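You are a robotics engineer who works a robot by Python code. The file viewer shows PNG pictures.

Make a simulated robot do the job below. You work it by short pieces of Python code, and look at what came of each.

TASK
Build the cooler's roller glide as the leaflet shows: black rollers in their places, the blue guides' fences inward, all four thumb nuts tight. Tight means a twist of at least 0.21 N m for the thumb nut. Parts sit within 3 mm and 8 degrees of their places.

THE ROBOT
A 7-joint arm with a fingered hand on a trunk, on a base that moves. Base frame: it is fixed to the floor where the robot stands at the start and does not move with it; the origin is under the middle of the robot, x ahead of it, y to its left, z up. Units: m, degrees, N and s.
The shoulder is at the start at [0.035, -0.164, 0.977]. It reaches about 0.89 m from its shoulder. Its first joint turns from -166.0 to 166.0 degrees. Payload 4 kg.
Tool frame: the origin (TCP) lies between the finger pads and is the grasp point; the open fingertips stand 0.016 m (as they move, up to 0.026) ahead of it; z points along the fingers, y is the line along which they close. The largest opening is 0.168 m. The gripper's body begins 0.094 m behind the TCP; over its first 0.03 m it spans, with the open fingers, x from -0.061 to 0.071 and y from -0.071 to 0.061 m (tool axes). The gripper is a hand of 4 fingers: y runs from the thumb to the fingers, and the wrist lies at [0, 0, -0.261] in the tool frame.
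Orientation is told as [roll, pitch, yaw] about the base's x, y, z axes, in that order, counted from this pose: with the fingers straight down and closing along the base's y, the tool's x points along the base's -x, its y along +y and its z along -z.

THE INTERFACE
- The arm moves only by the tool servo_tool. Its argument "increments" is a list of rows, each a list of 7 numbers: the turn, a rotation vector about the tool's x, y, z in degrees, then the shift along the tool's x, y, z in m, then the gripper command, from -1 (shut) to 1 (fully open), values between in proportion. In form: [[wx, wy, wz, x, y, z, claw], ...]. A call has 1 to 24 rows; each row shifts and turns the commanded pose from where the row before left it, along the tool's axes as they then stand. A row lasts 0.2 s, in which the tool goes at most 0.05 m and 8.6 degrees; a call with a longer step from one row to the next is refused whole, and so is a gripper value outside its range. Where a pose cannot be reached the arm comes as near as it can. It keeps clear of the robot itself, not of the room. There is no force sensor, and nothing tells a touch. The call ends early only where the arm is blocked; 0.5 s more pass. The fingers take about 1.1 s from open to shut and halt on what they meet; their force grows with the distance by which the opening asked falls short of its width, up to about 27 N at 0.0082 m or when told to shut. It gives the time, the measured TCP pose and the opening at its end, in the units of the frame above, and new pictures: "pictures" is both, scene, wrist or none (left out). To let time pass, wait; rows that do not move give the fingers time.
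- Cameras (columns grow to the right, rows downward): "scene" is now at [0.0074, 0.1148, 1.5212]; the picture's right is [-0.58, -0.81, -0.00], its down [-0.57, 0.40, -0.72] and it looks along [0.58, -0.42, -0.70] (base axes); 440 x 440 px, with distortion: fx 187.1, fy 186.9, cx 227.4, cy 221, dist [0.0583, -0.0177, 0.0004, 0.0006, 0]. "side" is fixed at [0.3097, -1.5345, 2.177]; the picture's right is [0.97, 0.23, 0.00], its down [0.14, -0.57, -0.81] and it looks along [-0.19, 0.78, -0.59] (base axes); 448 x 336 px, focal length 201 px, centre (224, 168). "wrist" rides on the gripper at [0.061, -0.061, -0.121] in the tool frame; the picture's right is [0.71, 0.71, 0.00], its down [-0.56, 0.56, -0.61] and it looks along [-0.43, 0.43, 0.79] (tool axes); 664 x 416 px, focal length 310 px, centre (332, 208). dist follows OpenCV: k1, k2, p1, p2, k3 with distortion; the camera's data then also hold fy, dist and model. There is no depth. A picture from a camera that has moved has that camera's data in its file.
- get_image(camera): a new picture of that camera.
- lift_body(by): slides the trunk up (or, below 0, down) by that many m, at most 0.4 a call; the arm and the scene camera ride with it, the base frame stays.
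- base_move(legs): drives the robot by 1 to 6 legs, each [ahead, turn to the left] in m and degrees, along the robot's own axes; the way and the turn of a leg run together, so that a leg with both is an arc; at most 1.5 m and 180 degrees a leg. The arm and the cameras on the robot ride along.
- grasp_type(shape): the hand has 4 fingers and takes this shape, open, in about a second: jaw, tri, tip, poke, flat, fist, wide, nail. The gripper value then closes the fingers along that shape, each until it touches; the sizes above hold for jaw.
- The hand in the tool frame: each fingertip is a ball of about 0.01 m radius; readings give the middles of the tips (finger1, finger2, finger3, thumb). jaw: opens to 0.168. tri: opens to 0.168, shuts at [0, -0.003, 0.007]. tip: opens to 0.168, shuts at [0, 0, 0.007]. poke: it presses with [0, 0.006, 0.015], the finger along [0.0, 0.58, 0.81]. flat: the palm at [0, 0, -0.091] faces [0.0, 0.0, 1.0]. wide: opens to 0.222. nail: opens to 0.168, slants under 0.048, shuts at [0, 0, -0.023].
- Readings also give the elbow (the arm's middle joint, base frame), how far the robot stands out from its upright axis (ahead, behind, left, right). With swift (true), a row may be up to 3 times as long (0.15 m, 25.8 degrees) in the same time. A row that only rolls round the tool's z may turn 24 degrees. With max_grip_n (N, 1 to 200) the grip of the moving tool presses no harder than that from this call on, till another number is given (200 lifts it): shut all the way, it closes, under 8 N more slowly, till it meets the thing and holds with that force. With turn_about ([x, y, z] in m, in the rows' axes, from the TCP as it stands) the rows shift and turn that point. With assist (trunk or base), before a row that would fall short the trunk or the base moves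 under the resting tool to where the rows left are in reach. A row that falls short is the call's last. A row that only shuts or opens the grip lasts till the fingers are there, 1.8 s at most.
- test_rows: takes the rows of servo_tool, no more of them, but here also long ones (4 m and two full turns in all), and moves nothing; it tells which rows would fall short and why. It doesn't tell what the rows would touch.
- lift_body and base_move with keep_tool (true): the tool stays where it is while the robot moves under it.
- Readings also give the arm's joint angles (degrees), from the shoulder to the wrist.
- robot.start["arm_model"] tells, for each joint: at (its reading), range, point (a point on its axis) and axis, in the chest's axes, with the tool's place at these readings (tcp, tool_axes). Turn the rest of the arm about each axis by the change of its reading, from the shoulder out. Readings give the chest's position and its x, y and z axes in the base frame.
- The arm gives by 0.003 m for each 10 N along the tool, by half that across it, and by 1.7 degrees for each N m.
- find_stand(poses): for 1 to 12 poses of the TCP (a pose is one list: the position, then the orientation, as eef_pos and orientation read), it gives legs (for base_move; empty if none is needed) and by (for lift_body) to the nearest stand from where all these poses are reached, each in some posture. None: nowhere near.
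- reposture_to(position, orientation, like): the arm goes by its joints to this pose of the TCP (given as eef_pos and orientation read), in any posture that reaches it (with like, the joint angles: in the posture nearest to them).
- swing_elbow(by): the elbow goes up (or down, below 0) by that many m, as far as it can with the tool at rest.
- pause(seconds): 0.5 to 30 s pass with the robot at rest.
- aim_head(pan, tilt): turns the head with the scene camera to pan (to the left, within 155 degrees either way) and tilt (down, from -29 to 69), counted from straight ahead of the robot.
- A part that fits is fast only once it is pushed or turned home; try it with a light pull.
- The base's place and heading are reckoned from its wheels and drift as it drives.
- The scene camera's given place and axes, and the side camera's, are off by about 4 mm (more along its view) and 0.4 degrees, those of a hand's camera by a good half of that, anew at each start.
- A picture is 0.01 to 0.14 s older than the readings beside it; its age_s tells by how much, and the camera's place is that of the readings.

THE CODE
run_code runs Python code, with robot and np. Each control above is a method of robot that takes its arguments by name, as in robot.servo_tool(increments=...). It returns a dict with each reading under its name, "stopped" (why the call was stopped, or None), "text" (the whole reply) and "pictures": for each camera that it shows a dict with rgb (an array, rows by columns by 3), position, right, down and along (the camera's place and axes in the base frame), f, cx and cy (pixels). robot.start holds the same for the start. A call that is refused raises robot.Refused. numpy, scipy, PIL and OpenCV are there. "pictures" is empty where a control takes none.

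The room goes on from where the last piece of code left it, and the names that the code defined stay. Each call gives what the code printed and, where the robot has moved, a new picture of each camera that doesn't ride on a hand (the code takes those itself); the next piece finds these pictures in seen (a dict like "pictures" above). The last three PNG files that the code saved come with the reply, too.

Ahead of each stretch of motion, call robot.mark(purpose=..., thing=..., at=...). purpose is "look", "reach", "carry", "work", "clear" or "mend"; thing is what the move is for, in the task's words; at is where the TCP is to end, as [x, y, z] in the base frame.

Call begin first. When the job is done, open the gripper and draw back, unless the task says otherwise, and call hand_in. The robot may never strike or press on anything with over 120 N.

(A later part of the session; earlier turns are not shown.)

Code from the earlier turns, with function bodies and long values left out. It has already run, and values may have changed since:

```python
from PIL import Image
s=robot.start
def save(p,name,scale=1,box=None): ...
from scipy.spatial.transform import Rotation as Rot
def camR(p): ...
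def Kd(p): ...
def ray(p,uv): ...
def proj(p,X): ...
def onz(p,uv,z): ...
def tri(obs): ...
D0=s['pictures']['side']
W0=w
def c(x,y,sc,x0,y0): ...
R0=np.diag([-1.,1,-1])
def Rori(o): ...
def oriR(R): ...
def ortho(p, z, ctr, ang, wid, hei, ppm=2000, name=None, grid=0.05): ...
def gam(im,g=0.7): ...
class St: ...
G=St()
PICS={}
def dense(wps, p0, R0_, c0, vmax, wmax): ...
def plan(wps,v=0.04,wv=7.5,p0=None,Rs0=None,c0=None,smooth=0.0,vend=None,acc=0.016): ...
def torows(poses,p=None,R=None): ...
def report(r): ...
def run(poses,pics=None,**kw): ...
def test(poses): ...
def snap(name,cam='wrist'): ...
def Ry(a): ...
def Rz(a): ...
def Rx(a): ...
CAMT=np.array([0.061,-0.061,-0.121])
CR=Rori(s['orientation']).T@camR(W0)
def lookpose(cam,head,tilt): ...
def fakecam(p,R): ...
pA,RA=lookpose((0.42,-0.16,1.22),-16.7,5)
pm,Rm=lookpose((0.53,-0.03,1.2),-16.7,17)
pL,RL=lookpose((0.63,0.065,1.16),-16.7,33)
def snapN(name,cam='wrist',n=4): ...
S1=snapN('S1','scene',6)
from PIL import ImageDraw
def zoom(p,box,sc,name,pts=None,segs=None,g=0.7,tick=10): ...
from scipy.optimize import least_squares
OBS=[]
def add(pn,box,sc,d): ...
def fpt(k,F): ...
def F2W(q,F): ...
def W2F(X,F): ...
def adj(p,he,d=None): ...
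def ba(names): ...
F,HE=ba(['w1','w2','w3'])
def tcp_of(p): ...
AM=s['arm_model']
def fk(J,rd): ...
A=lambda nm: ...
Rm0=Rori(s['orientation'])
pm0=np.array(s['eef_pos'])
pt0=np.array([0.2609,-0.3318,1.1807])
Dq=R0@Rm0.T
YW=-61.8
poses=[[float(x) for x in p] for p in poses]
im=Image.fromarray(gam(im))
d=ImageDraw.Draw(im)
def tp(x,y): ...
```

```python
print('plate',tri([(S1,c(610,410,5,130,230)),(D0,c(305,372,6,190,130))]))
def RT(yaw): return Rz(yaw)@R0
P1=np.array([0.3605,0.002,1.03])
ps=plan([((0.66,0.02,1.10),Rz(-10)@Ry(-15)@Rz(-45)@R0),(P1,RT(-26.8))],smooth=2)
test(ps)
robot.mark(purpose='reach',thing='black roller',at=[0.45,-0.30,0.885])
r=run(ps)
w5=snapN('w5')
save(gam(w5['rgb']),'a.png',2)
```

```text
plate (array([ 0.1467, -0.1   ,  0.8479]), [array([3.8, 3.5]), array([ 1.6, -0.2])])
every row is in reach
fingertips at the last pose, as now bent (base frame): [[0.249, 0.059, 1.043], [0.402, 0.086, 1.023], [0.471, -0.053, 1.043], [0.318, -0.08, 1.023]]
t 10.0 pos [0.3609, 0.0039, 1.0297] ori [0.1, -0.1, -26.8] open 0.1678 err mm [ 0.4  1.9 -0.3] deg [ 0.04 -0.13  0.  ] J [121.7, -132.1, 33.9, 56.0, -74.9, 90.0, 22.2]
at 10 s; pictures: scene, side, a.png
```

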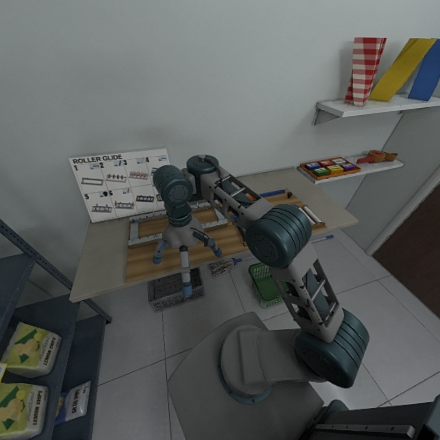

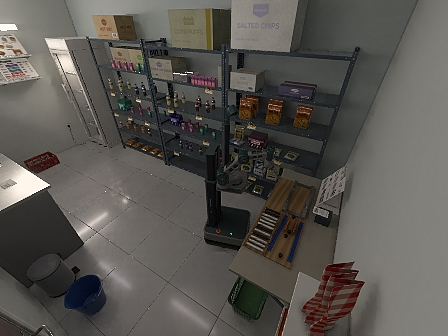

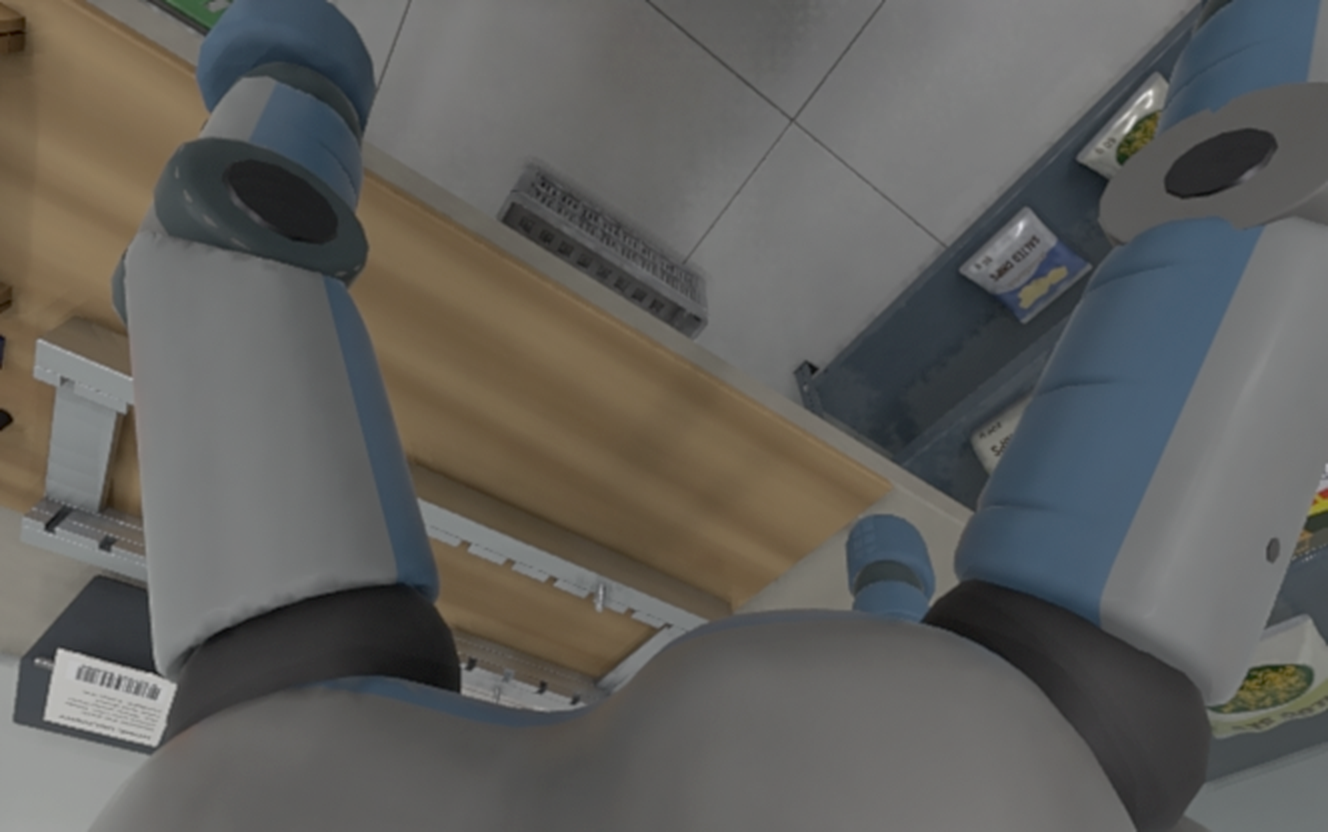

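```python
r=robot.base_move(legs=[[0,-35],[0.147,0]]);print(r['text']);G.last=r
pf,Rf,_=fk(r['joint angles'],r);print(pf,oriR(Rf))
w6=snapN('w6')
print(tcp_of(w6)[0],oriR(tcp_of(w6)[1]))
save(gam(w6['rgb']),'a.png',2)
```

```text
time_s: 13.2
eef_pos: [0.4176, -0.2867, 1.0295]
orientation: [0.1, 0.0, -61.7]
opening: 0.1678
shape: nail
fingertips: [[0.1244, 0.0001, -0.0134], [0.0001, 0.0929, 0.0069], [-0.1236, 0.0003, -0.0127], [0.0, -0.0931, 0.0065]]
joint angles: [121.4, -131.8, 33.7, 56.2, -74.8, 90.0, 22.1]
elbow: [0.1763, -0.2561, 1.2538]
trunk travel left (down, up): [-0.54, 0.05]
robot x, y, heading: [0.1183, -0.0837, -34.8]
stands out: [0.488, 0.258, 0.267, 0.267]
chest position: [0.1204, -0.0835, 1.0562]
chest axes: [[0.8213, -0.5704, -0.0005], [0.5704, 0.8213, 0.0], [0.0004, -0.0003, 1.0]]
head pan, tilt: [-35.5, 44.2]
[ 0.4183 -0.2869  1.0298] [  0.043   -0.0493 -61.6906]
[ 0.4182 -0.2867  1.0299] [ -0.0774  -0.1247 -61.7562]
at 13 s; pictures: scene, side, a.png
```

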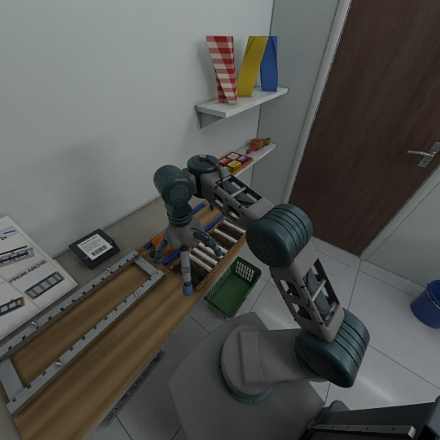

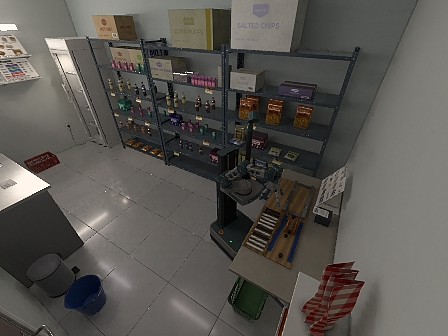

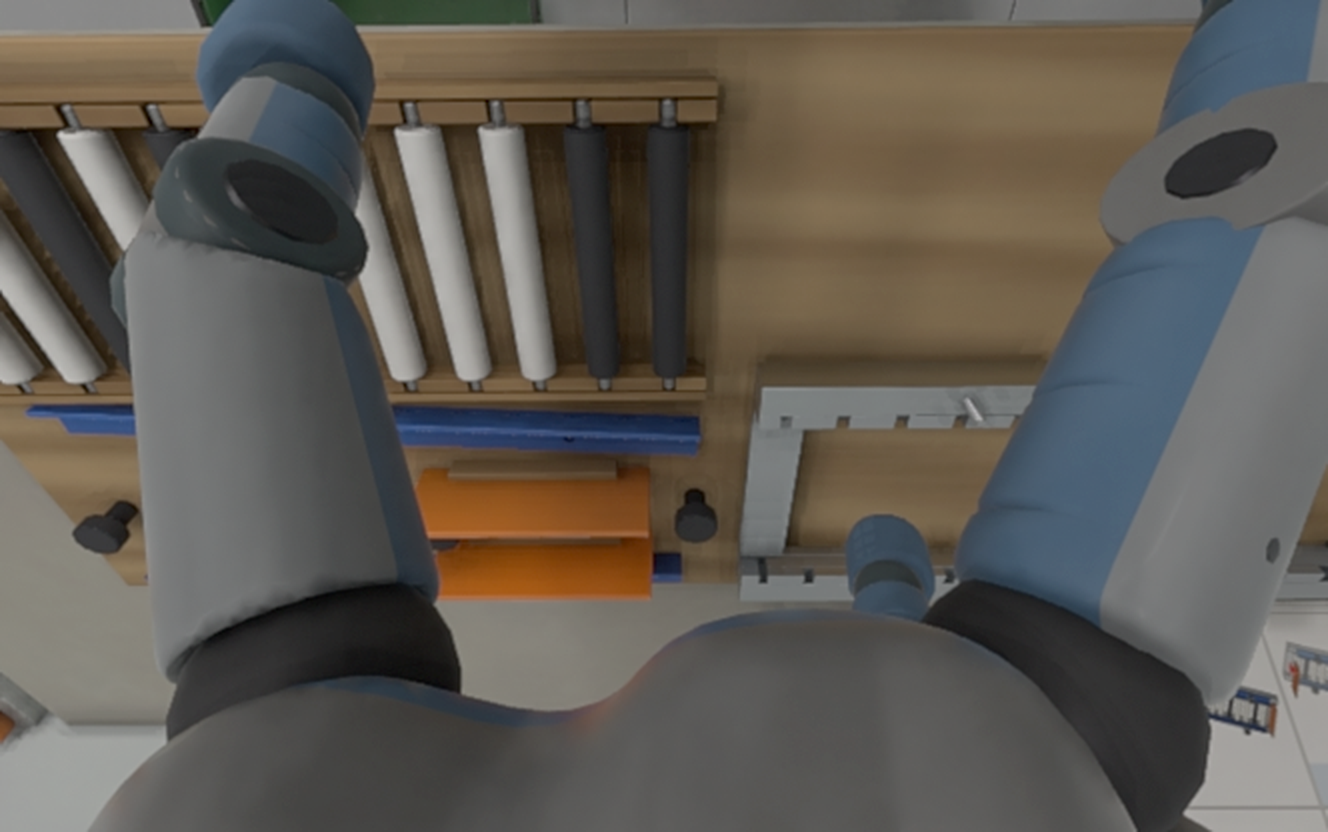

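```python
zoom(w6,(190,30,370,100),7,'a.png');zoom(w6,(190,170,370,310),7,'b.png');zoom(w6,(360,170,520,310),8,'c.png');
```

```text
at 13 s; pictures: a.png, b.png, c.png
```

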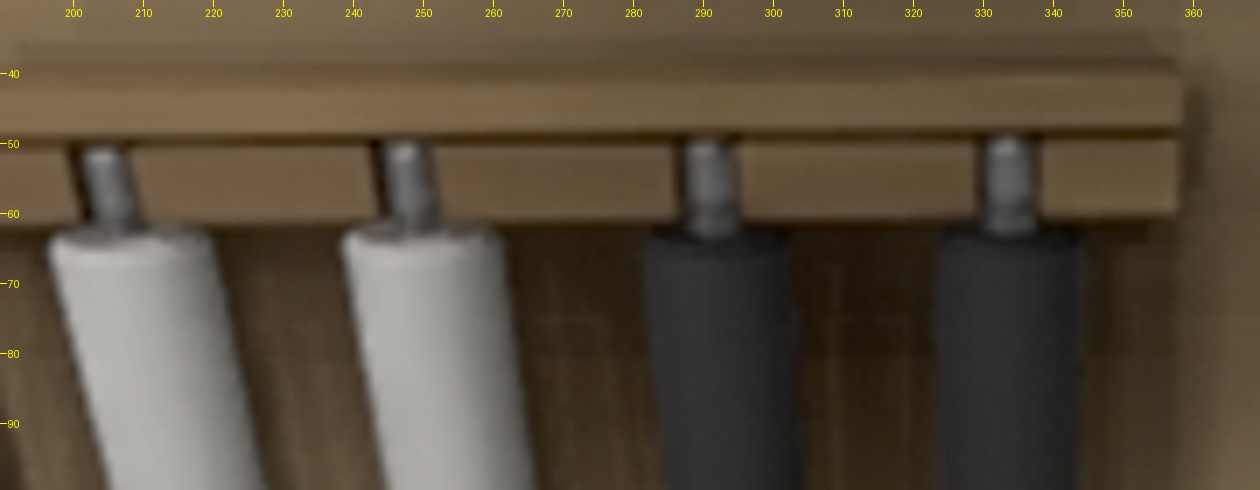

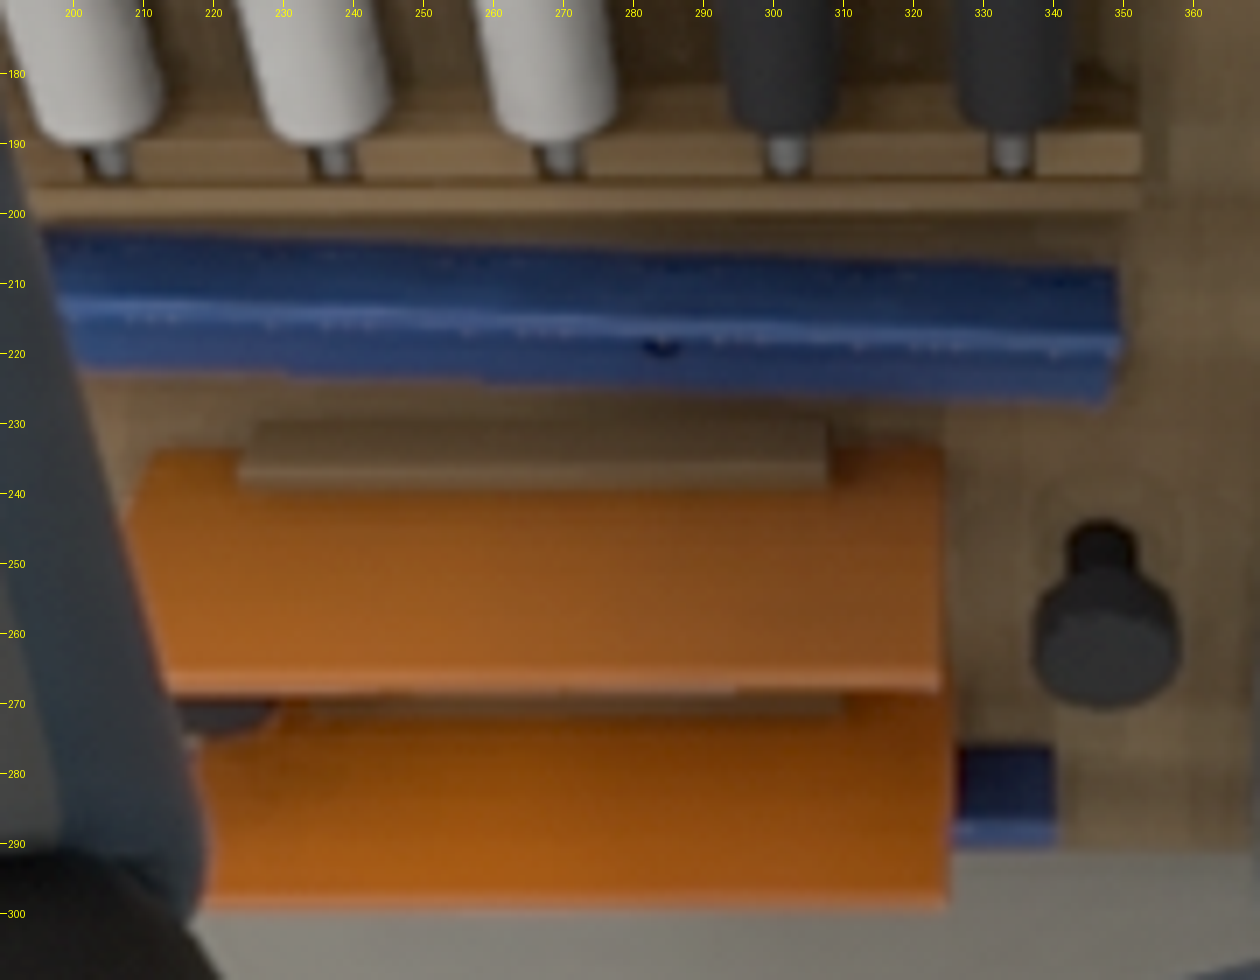

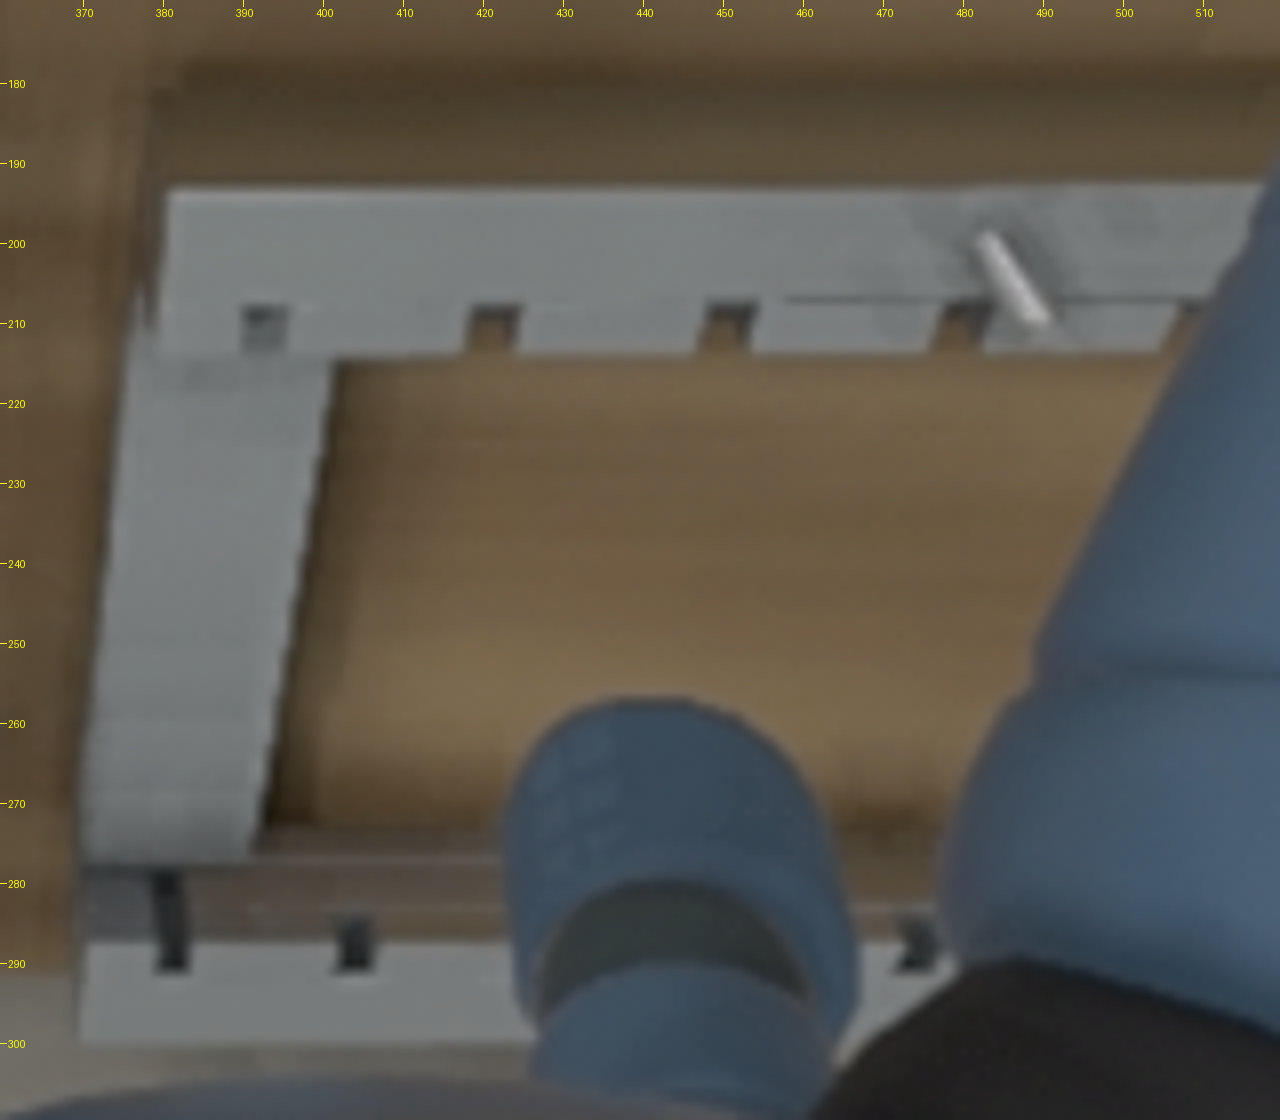

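```python
add('w6',(190,30),7,{('ax',i+1,-1):q for i,q in enumerate([(1007,141),(705,144),(401,148),(99,154)])})
add('w6',(190,170),7,{**{('ax',i+1,1):q for i,q in enumerate([(1011,164),(786,165),(562,167),(337,168),(112,170)])},('P','nutA'):(1106,655)})
add('w6',(360,170),8,{('co',1,-1):(168,190),('ci',1,-1):(153,355),('ci',1,1):(84,942),('co',1,1):(78,1043),('sb',13,-1):(266,305),('sb',12,-1):(497,304),('sb',11,-1):(733,302),('si',12,-1):(489,355),('si',11,-1):(722,355),('sb',13,1):(172,972),('sb',12,1):(352,972),('sb',9,1):(911,972),('st',1,-1):(1038,318)})
add('w1',(170,10),7,{**{('ax',i+1,-1):q for i,q in enumerate([(905,930),(818,788),(718,637),(609,472),(493,290),(362,92)])},**{('ax',i+1,1):q for i,q in enumerate([(392,1190),(286,1074),(172,950)])}})
add('w2',(230,70),8,{('P','nutA'):(170,785)})
OBS.append(('w3',('P','nutA'),(663-c(1165,720,2,0,0)[0],415-c(1165,720,2,0,0)[1])))
PAR=dict(F);PAR.update(rx=0.45,ry=-0.30,rth=-16.7,rz=0.868,rp=0.035,ha=0.072,nutA_x=0.62,nutA_y=-0.33,nutA_z=0.88,ox=0,oy=0,oth=0)
PRI=dict(ox=(0,0.003),oy=(0,0.003),oth=(0,0.3))
OLD={'w1','w2','w3','w4','w5'}
def RK(P): return dict(x=P['rx'],y=P['ry'],th=P['rth'],zt=P['rz'])
def mpt(k,P):
    if k[0]=='ax': return F2W(((k[1]-1)*P['rp'],k[2]*P['ha'],0),RK(P))
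    if k[0]=='P': return np.array([P[k[1]+'_x'],P[k[1]+'_y'],P[k[1]+'_z']])
    return fpt(k,P)
def fuse(p):
    # camera pose from the mean of three readings of the tool pose
    rd=p['rd'];t1,R1=tcp_of(p);t2,R2,_=fk(rd['joint angles'],rd);t3,R3=np.array(rd['eef_pos']),Rori(rd['orientation'])
    t=0.25*t1+0.5*t2+0.25*t3;R=Rot.from_matrix([R1,R2,R3]).mean([.25,.5,.25]).as_matrix()
    return t,R
def cam0(nm):
    p=PICS[nm]
    if 'fz' not in p: p['fz']=fuse(p)
    q=dict(p);q.update(fakecam(*p['fz']));return q
def camof(nm,P,he,d=None):
    q=adj(cam0(nm),he,d)
    if nm in OLD:
        Q=Rz(P['oth']);o=np.array([0.6,-0.2,0])
        q['position']=Q@(q['position']-o)+o+[P['ox'],P['oy'],0]
        for k in('right','down','along'):q[k]=Q@q[k]
    return q
DEL={}
def ba(verbose=True,thr=0.7):
    global PAR,HE
    names=sorted({o[0] for o in OBS});keys=list(PAR);n=len(keys)
    by={nm:[o for o in OBS if o[0]==nm] for nm in names}
    def res(x,show=False):
        P=dict(zip(keys,x[:n]));he=x[n:n+6];out=[]
        for i,nm in enumerate(names):
            cm=camof(nm,P,he,x[n+6+6*i:n+12+6*i])
            e=proj(cm,np.array([mpt(o[1],P) for o in by[nm]]))-np.array([o[2] for o in by[nm]]);out+=list(e.ravel()/0.3)
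            if show:
                for o,ee in zip(by[nm],e):
                    if abs(ee).max()>thr: print(nm,o[1],ee.round(1),end='; ')
        out+=list(he[:3]/0.002)+list(he[3:]/np.radians(0.25))
        d=x[n+6:].reshape(-1,6);out+=list((d[:,:3]/0.0004).ravel())+list((d[:,3:]/np.radians(0.05)).ravel())
        out+=[(P[k]-m)/sg for k,(m,sg) in PRI.items()]
        return np.array(out)
    x0=np.r_[[PAR[k] for k in keys],HE,np.concatenate([DEL.get(nm,np.zeros(6)) for nm in names])]
    r=least_squares(res,x0,x_scale='jac',loss='soft_l1',max_nfev=30);res(r.x,True);print()
    sd=np.sqrt(np.diag(np.linalg.pinv(r.jac.T@r.jac)))
    PAR=dict(zip(keys,r.x[:n]));HE=r.x[n:n+6]
    for nm,d in zip(names,r.x[n+6:].reshape(-1,6)):DEL[nm]=d
    if verbose:
        for k,v,e in zip(keys,r.x,sd): print(k,round(v,4),round(e,4),end=' | ')
        print('\nhe',r.x[n:n+3]*1000,np.degrees(r.x[n+3:n+6]),sd[n:n+3]*1000,np.degrees(sd[n+3:n+6]))
        for nm in names: print(nm,(DEL[nm]*[1e3,1e3,1e3,57.3,57.3,57.3]).round(2))
ba()
CAM=lambda nm:camof(nm,PAR,HE,DEL.get(nm))
cm=CAM('w6')
for lab,a_,b_ in [('black',(941,300),(1083,300)),('white',(350,300),(508,300)),('axle',(986,180),(1030,180)),('notch',(976,180),(1041,180))]:
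    print(lab,np.linalg.norm(onz(cm,c(*a_,7,190,30),PAR['rz'])-onz(cm,c(*b_,7,190,30),PAR['rz'])))
print('slot',np.linalg.norm(onz(cm,c(468,325,8,360,170),PAR['zt'])-onz(cm,c(520,325,8,360,170),PAR['zt'])))
print('body ends',W2F(onz(cm,c(1011,238,7,190,30),PAR['rz']),RK(PAR)),W2F(onz(cm,c(1011,103,7,190,170),PAR['rz']),RK(PAR)))
```

```text
w1 ('st', 1, -1) [-0.2  0.8]; w2 ('st', 1, -1) [-0.  -1.4]; w3 ('ci', -1, 1) [0.9 0. ]; w6 ('P', 'nutA') [-0.  -0.9]; 
x 0.6808 0.0021 | y -0.0819 0.002 | th -16.3946 0.187 | zt 0.8854 0.0025 | pitch 0.032 0.0001 | bi 0.0642 0.0003 | bs 0.0731 0.0003 | bo 0.0925 0.0004 | L 0.222 0.0008 | sa 0.1124 0.0004 | sb 0.0831 0.0004 | sh 0.017 0.0004 | rx 0.4555 0.0013 | ry -0.2982 0.0013 | rth -16.4292 0.178 | rz 0.8723 0.0025 | rp 0.0354 0.0002 | ha 0.0716 0.0003 | nutA_x 0.6226 0.0015 | nutA_y -0.33 0.0014 | nutA_z 0.8852 0.0027 | ox 0.0025 0.001 | oy 0.0049 0.0009 | oth 0.4229 0.0964 | 
he [-1.0156  0.1555 -0.6824] [ 0.0178 -0.3584  0.0187] [1.493  1.5241 1.7061] [0.0777 0.1264 0.1249]
w1 [ 0.03  0.01  0.23  0.01 -0.03  0.  ]
w2 [ 0.11  0.02 -0.3  -0.01  0.04 -0.02]
w3 [-0.11  0.01 -0.01  0.01  0.01  0.02]
w6 [-0.03 -0.05  0.04  0.02 -0.02 -0.01]
black 0.01727526411624656
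white 0.019252552035477072
axle 0.005186156627993411
notch 0.00766135757230922
slot 0.007099248461907475
body ends [-0.0005 -0.0612  0.    ] [-0.0001  0.0599  0.    ]
at 13 s; pictures: none, as the robot has not moved
```

```python
G.p,G.R=fuse(w6)
def claw(o): return float(2*o/0.168-1)
def rk(i,b=0,h=0): return F2W(((i-1)*PAR['rp'],b,h),RK(PAR))
YW=PAR['th']-45
robot.mark(purpose='reach',thing='black roller',at=[float(x) for x in rk(1,-0.003,0.014)])
r=robot.grasp_type(shape='jaw');G.last=r
r=run(plan([(rk(1,-0.008,0.06),RT(YW),claw(0.030))],v=0.02))
print(r['fingertips'])
w7=snapN('w7')
cm=CAM('w7');t,R=PICS['w7']['fz']
pts=[mpt(('ax',i,sg),PAR) for i in (1,2,3) for sg in(-1,1)]+[t+R@np.array(f) for f in r['fingertips']]
zoom(cm,(0,0,664,416),2,'a.png',pts=pts,tick=50);zoom(cm,(240,0,430,260),5,'b.png',pts=pts);
```

```text
t 15.2 pos [0.4299, -0.2907, 0.9905] ori [0.1, -0.1, -61.7] open 0.1094 err mm [-17.9   5.2  58.2] deg [-0.04 -0.14 -0.31] J [127.7, -136.2, 45.2, 44.8, -83.7, 90.0, 29.1]  
[[0.0635, 0.0005, 0.0067], [-0.0005, 0.0654, 0.0065], [-0.0644, -0.0005, 0.0068], [0.0007, -0.0629, 0.0077]]
at 15 s; pictures: scene, side, a.png, b.png
```

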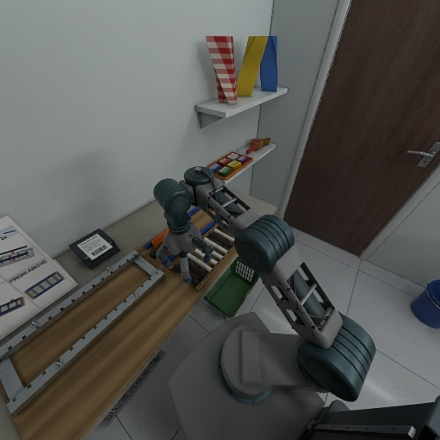

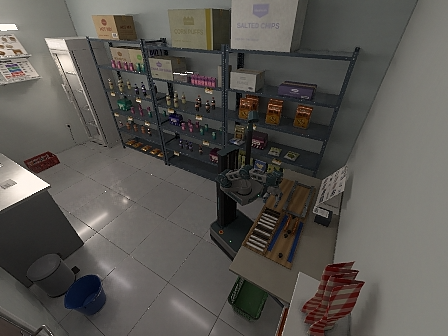

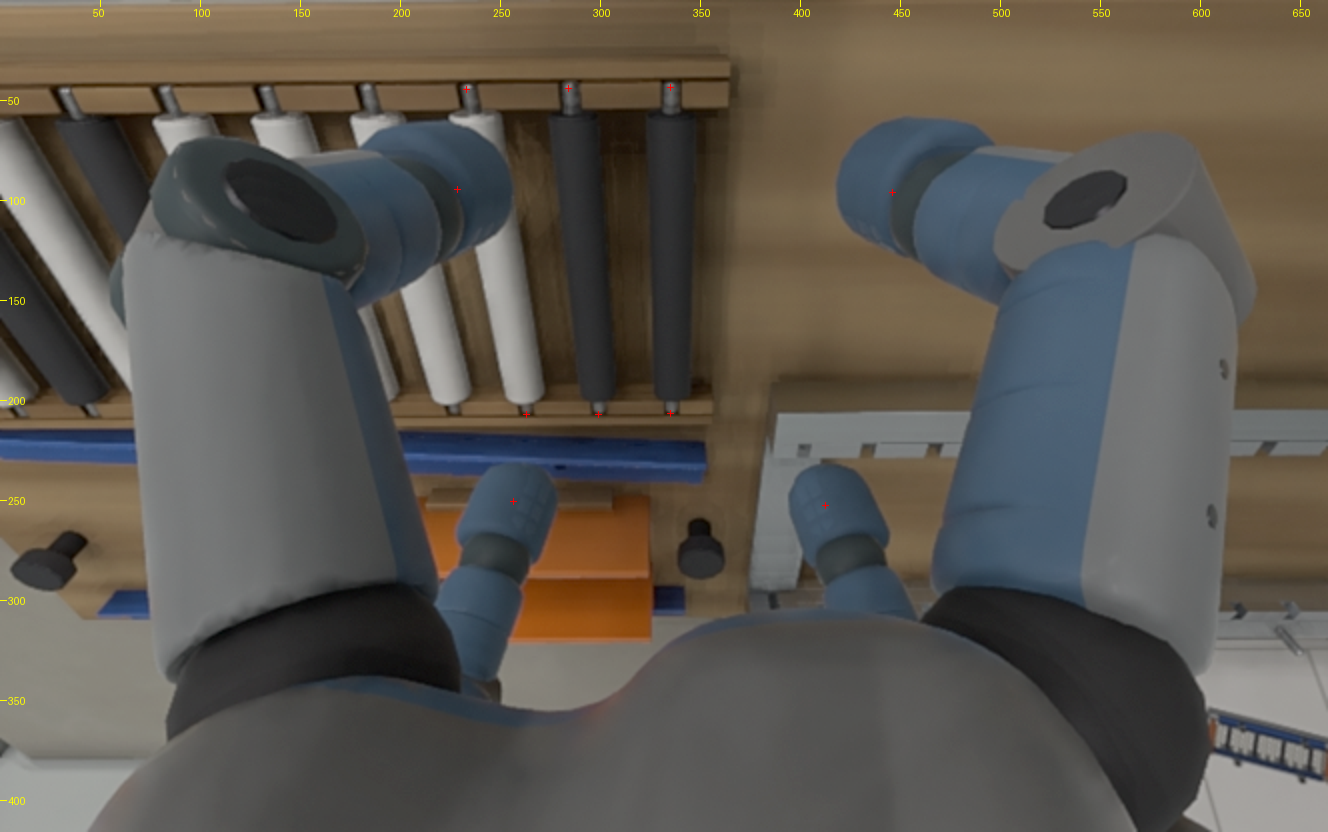

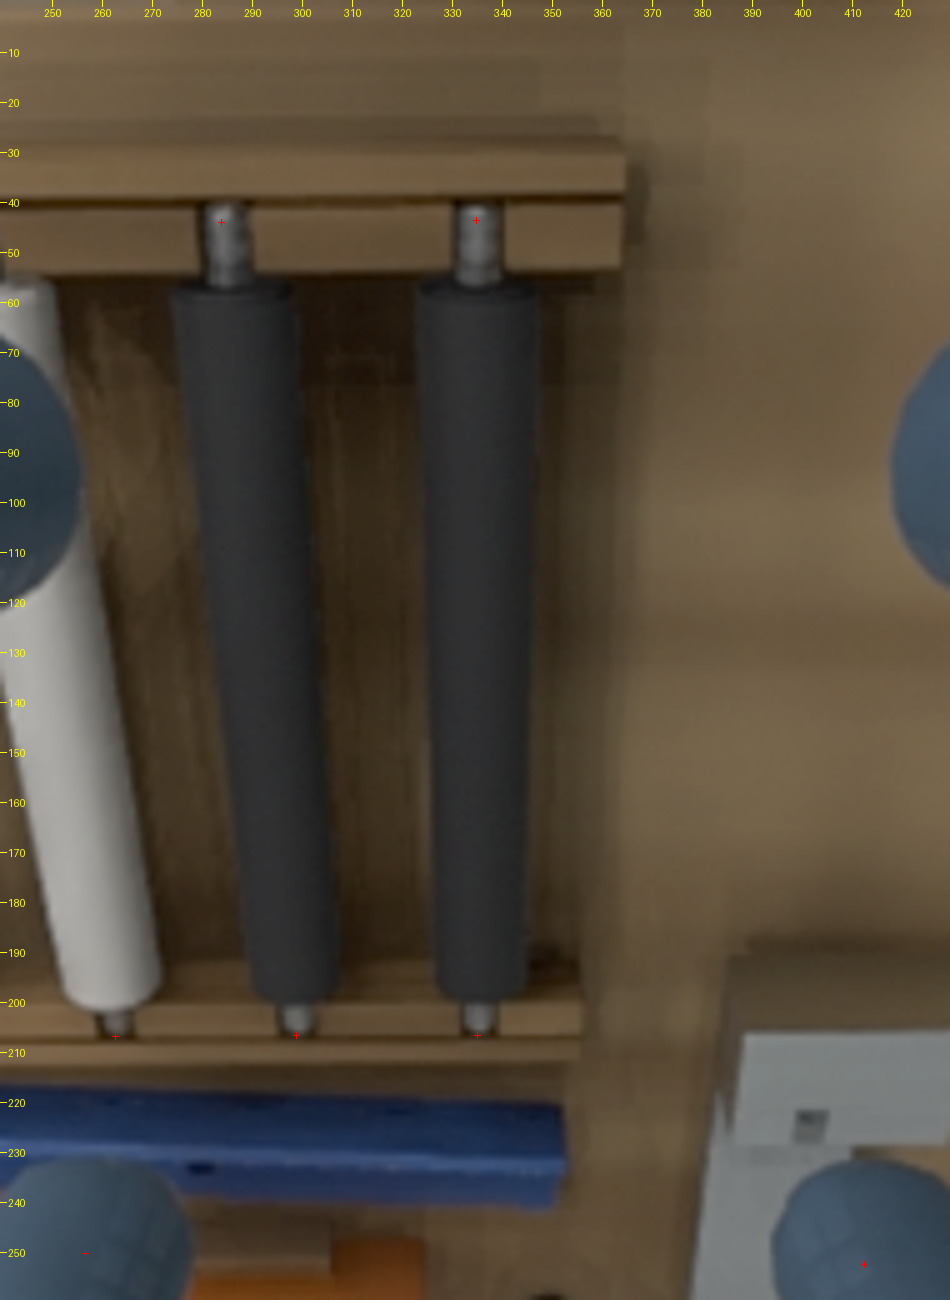

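```python
print(r['text'])
def ik(p,R,J0,fixJ1=None,rd=None):
    rd=rd or G.last
    def res(J):
        t,Q,_=fk(J,rd)
        e=list((t-p)*1000)+list(Rot.from_matrix(Q@R.T).as_rotvec()*300)
        e+=list((np.array(J)-J0)*0.001)
        if fixJ1 is not None:e.append((J[0]-fixJ1)*1)
        return e
    lo,hi=np.array(AM['range']).T
    o=least_squares(res,np.clip(J0,lo+1,hi-1),bounds=(lo,hi));return o.x,np.linalg.norm(o.fun[:6])
pH=rk(1,-0.008,0.085)
Jc=np.array(G.last['joint angles'])
for j1 in (60,75,90,105,120):
    J,e=ik(pH,RT(YW),np.array([j1,-110,15,100,0,70,-50.]),j1);print(J.round(1),round(e,2))
    path=np.array([fk(Jc+(J-Jc)*t,G.last)[0] for t in np.linspace(0,1,7)]);print(path.T.round(3))
```

```text
time_s: 15.2
eef_pos: [0.4299, -0.2907, 0.9905]
orientation: [0.1, -0.1, -61.7]
opening: 0.1094
shape: jaw
fingertips: [[0.0635, 0.0005, 0.0067], [-0.0005, 0.0654, 0.0065], [-0.0644, -0.0005, 0.0068], [0.0007, -0.0629, 0.0077]]
joint angles: [127.7, -136.2, 45.2, 44.8, -83.7, 90.0, 29.1]
elbow: [0.1987, -0.2608, 1.2157]
out of reach, approached as far as the arm can: row 3 (row 3: joint 2, 5 at its end (1 is at the shoulder); short by 0.01 m and 0.0 degrees)
joints allow a turn about the tool's z of: [140.0, -200.0]
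trunk travel left (down, up): [-0.54, 0.05]
robot x, y, heading: [0.118, -0.0835, -34.8]
stands out: [0.463, 0.259, 0.267, 0.267]
chest position: [0.1175, -0.0826, 1.0559]
chest axes: [[0.8213, -0.5704, -0.0001], [0.5704, 0.8213, 0.0], [0.0001, -0.0001, 1.0]]
head pan, tilt: [-35.5, 44.2]
[ 60.  -92.1  -2.4 120.1   0.   62.3 -31.3] 0.0
[[ 0.428  0.438  0.448  0.456  0.46   0.457  0.448]
 [-0.291 -0.271 -0.258 -0.253 -0.258 -0.272 -0.296]
 [ 0.99   1.     1.004  1.001  0.991  0.976  0.957]]
[  75.  -105.9    6.4  109.8    0.    63.8  -32.5] 0.0
[[ 0.428  0.439  0.449  0.457  0.46   0.458  0.448]
 [-0.291 -0.269 -0.255 -0.25  -0.255 -0.27  -0.296]
 [ 0.99   0.996  0.997  0.993  0.984  0.971  0.957]]
[  90.  -118.3   14.7   99.     0.    66.3  -35.1] 0.0
[[ 0.428  0.439  0.45   0.458  0.461  0.458  0.448]
 [-0.291 -0.269 -0.255 -0.251 -0.256 -0.271 -0.296]
 [ 0.99   0.993  0.992  0.987  0.979  0.968  0.957]]
[ 105.  -129.8   22.4   88.1    0.    69.5  -38.6] 0.0
[[ 0.428  0.44   0.45   0.459  0.462  0.459  0.448]
 [-0.291 -0.271 -0.259 -0.255 -0.26  -0.274 -0.296]
 [ 0.99   0.99   0.988  0.983  0.975  0.966  0.957]]
[ 113.  -135.    26.2   82.4   -1.3   71.4  -40.2] 2.48
[[ 0.428  0.439  0.45   0.458  0.461  0.458  0.448]
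 [-0.291 -0.273 -0.262 -0.259 -0.265 -0.277 -0.297]
 [ 0.99   0.989  0.986  0.981  0.974  0.966  0.957]]
at 15 s; pictures: none, as the robot has not moved
```

```python
def run(poses,pics=None,quiet=False,**kw):
    r=None
    for i in range(0,len(poses),24):
        ch=poses[i:i+24];rows=torows(ch);k=dict(kw)
        if pics and i+24>=len(poses):k['pictures']=pics
        r=robot.servo_tool(increments=rows,**k)
        G.p,G.R,G.c=ch[-1]
        if r['stopped'] or 'out of reach' in r['text']:
            report(r);print(r['text']);G.p,G.R,_=fk(r['joint angles'],r);raise RuntimeError('stopped')
    if quiet: G.last=r
    else: report(r)
    return r
def report(r):
    G.last=r;t,Q,_=fk(r['joint angles'],r)
    e=np.array(r['eef_pos'])-G.p;er=np.degrees(Rot.from_matrix(Q@G.R.T).as_rotvec())
    print('t',r['time_s'],'pos',r['eef_pos'],'open',r['opening'],'err mm',np.round(e*1000,1),'fk',np.round((t-G.p)*1000,1),'deg',np.round(er,2),'J',r['joint angles'],'ch',r['chest position'],'STOP:' if r['stopped'] else '',r['stopped'] or '')
r=robot.reposture_to(position=[float(x) for x in pH],orientation=[0,0,float(YW)],like=[75,-105.9,6.4,109.8,0,63.8,-32.5])
G.p,G.R,G.c=pH,RT(YW),claw(0.1094);report(r);print(r['text'])
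w8=snapN('w8')
ps=plan([(rk(1,-0.006,0.04),RT(YW),claw(0.030))],v=0.015);test(ps)
cm=CAM('w8');t,R=PICS['w8']['fz']
pts=[mpt(('ax',i,sg),PAR) for i in (1,2,3) for sg in(-1,1)]+[t+R@np.array(f) for f in r['fingertips']]
zoom(cm,(240,0,430,260),5,'b.png',pts=pts);
```

```text
t 17.5 pos [0.4482, -0.2955, 0.9571] open 0.099 err mm [ 0.4  0.4 -0.2] fk [-0.7 -0.6  0.5] deg [ 0.17 -0.1  -0.04] J [79.7, -109.5, 8.4, 107.2, -0.4, 64.3, -33.2] ch [0.1196, -0.0823, 1.0558]  
time_s: 17.5
eef_pos: [0.4482, -0.2955, 0.9571]
orientation: [0.2, 0.1, -61.2]
opening: 0.099
shape: jaw
fingertips: [[0.059, -0.0004, 0.0058], [0.0, 0.059, 0.0067], [-0.0586, 0.0001, 0.0073], [-0.0001, -0.0593, 0.0073]]
joint angles: [79.7, -109.5, 8.4, 107.2, -0.4, 64.3, -33.2]
elbow: [0.1732, -0.272, 1.3082]
trunk travel left (down, up): [-0.54, 0.05]
robot x, y, heading: [0.118, -0.0835, -34.8]
stands out: [0.479, 0.259, 0.267, 0.267]
chest position: [0.1196, -0.0823, 1.0558]
chest axes: [[0.8213, -0.5705, -0.0001], [0.5705, 0.8213, 0.0], [0.0001, -0.0001, 1.0]]
head pan, tilt: [-35.5, 44.2]
every row is in reach
fingertips at the last pose, as now bent (base frame): [[0.421, -0.245, 0.906], [0.501, -0.268, 0.905], [0.478, -0.348, 0.905], [0.398, -0.325, 0.905]]
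at 17 s; pictures: scene, side, b.png
```

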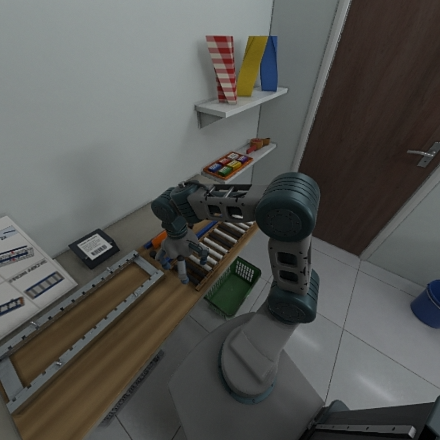

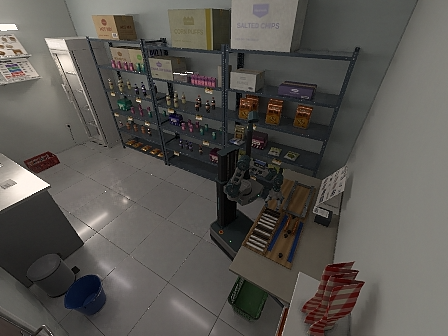

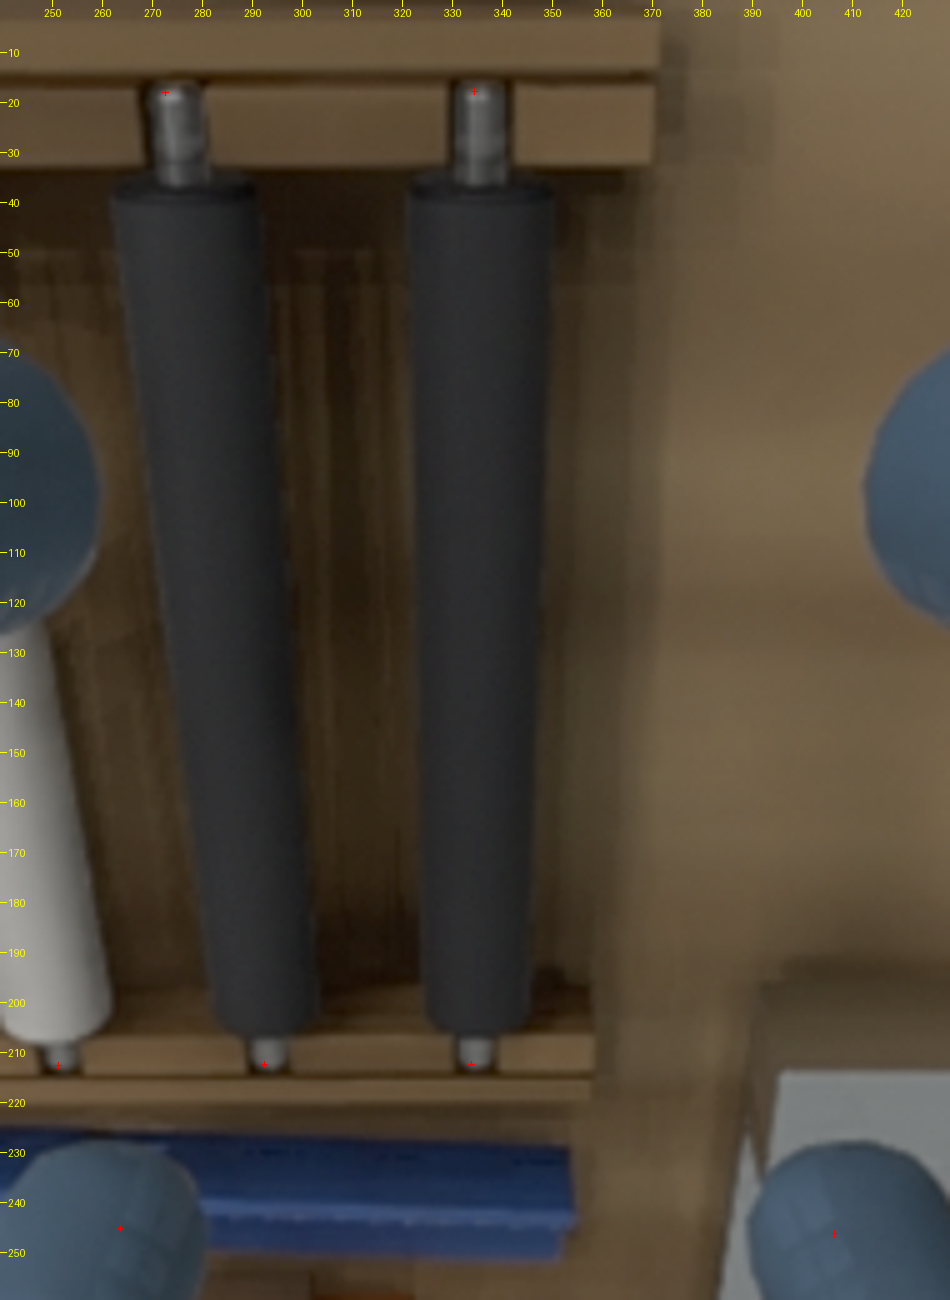

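```python
r=run(ps);print(r['fingertips'])
w9=snapN('w9')
cm=CAM('w9');t,R=PICS['w9']['fz']
pts=[mpt(('ax',i,sg),PAR) for i in (1,2,3) for sg in(-1,1)]+[t+R@np.array(f) for f in r['fingertips']]
zoom(cm,(0,0,664,416),2,'a.png',pts=pts,tick=50);zoom(cm,(240,0,430,270),5,'b.png',pts=pts);
```

```text
t 18.7 pos [0.4491, -0.2974, 0.9115] open 0.0377 err mm [-0.6 -0.9 -0.8] fk [-0.9 -0.3  0.4] deg [ 0.04 -0.1  -0.01] J [79.8, -109.7, 12.6, 111.4, -0.1, 55.9, -33.4] ch [0.1195, -0.0822, 1.0558]  
[[0.0278, -0.0003, 0.0052], [0.0001, 0.027, 0.0058], [-0.027, -0.0006, 0.0057], [0.0003, -0.0266, 0.0058]]
at 19 s; pictures: scene, side, a.png, b.png
```

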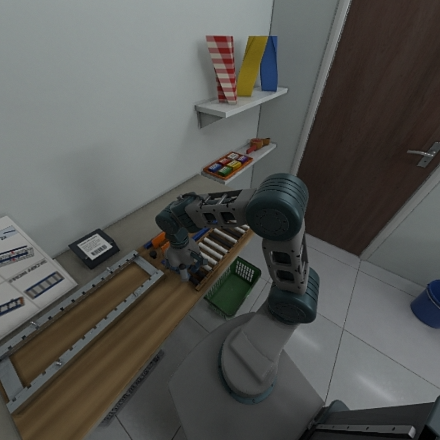

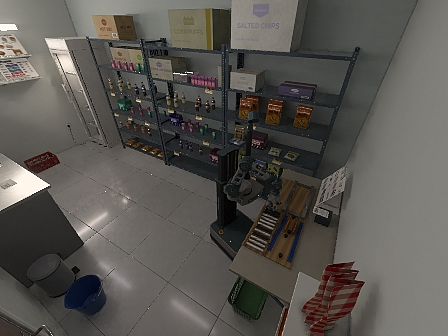

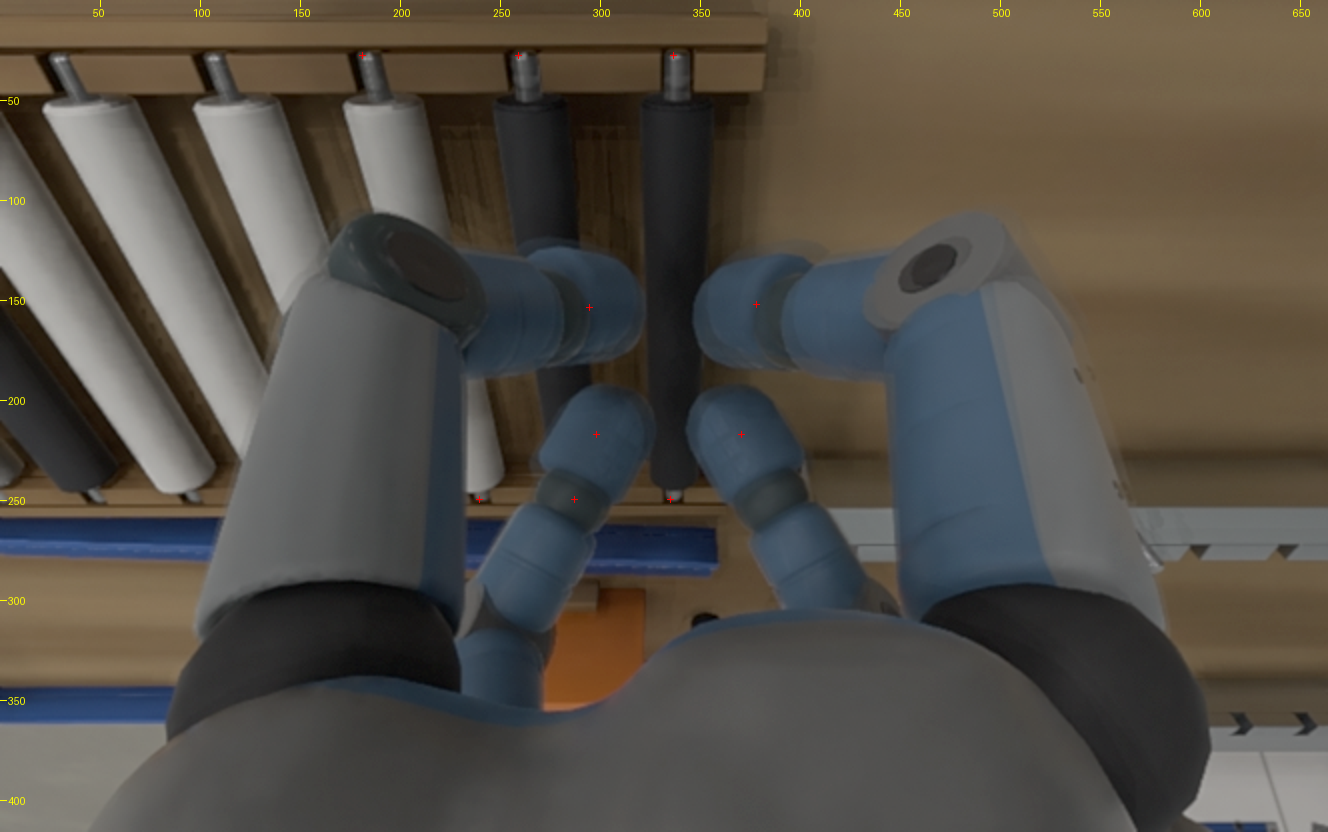

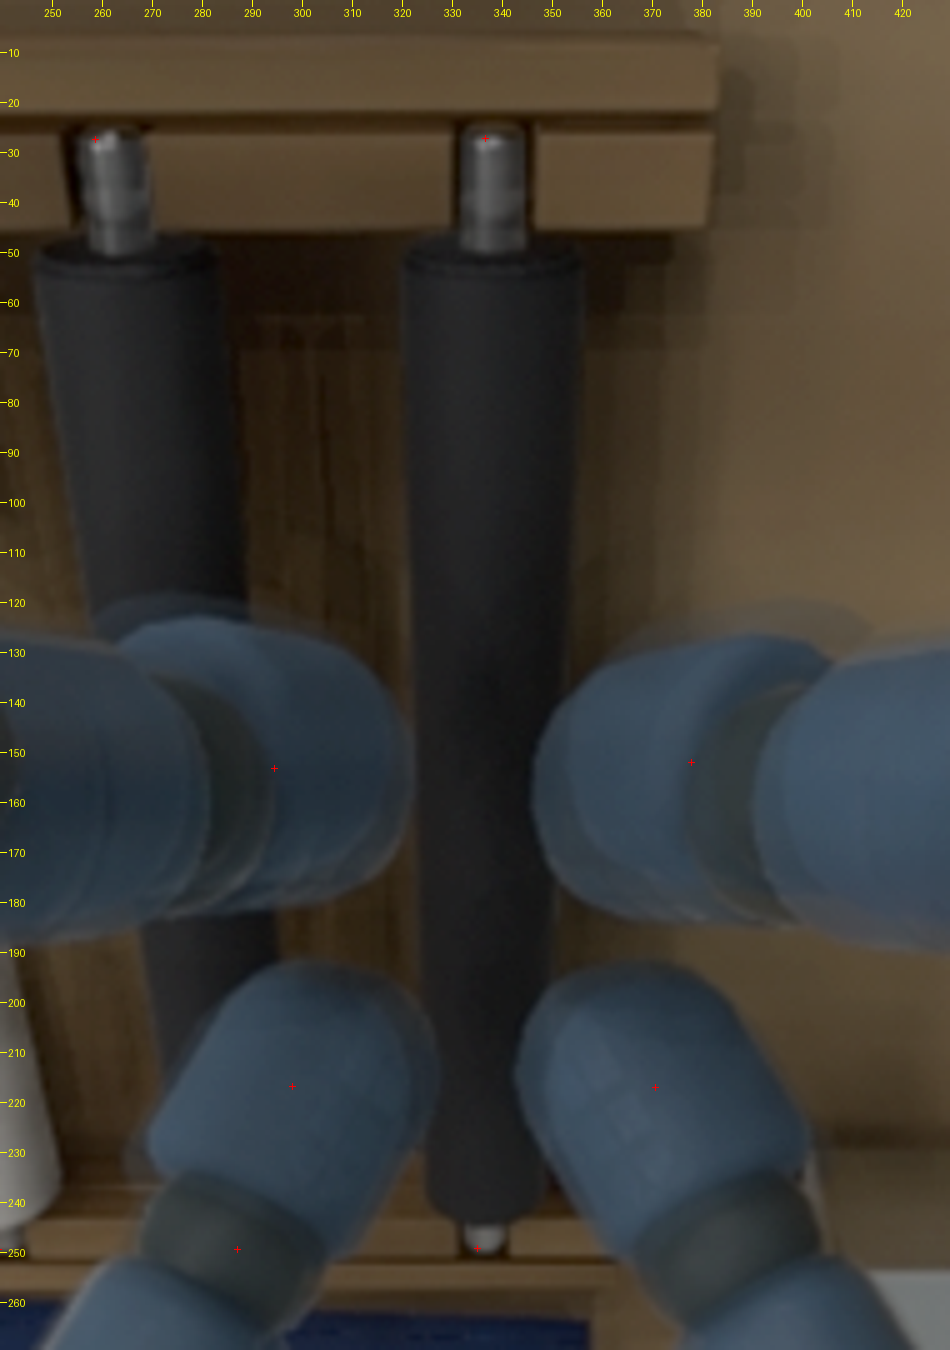

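```python
import time
w9=snapN('w9')
rr=robot.test_rows(increments=[[0,0,0,0,0,0,G.c]]);print(rr)
cm=CAM('w9');t,R=PICS['w9']['fz']
def circ(cm,X,rad,n=40):
    v=X-cm['position'];v/=np.linalg.norm(v);a=np.cross(v,[0,0,1.]);a/=np.linalg.norm(a);b=np.cross(v,a)
    return [X+rad*(a*np.cos(q)+b*np.sin(q)) for q in np.linspace(0,2*np.pi,n)]
tips=[t+R@np.array(f) for f in [(0.025,0,0.007),(0,0.025,0.007),(-0.025,0,0.007),(0,-0.025,0.007)]]
zoom(cm,(240,100,430,270),7,'b.png',pts=tips,segs=[circ(cm,X,0.01) for X in tips],g=0.55);
```

```text
{'stopped': None, 'text': 'every row is in reach\nfingertips at the last pose, as now bent (base frame): [[0.441, -0.28, 0.91], [0.465, -0.288, 0.909], [0.458, -0.312, 0.909], [0.431, -0.307, 0.908]]', 'every row is in reach': '', 'fingertips at the last pose, as now bent (base frame)': [[0.441, -0.28, 0.91], [0.465, -0.288, 0.909], [0.458, -0.312, 0.909], [0.431, -0.307, 0.908]], 'pictures': {}}
at 19 s; pictures: scene, side, b.png
```

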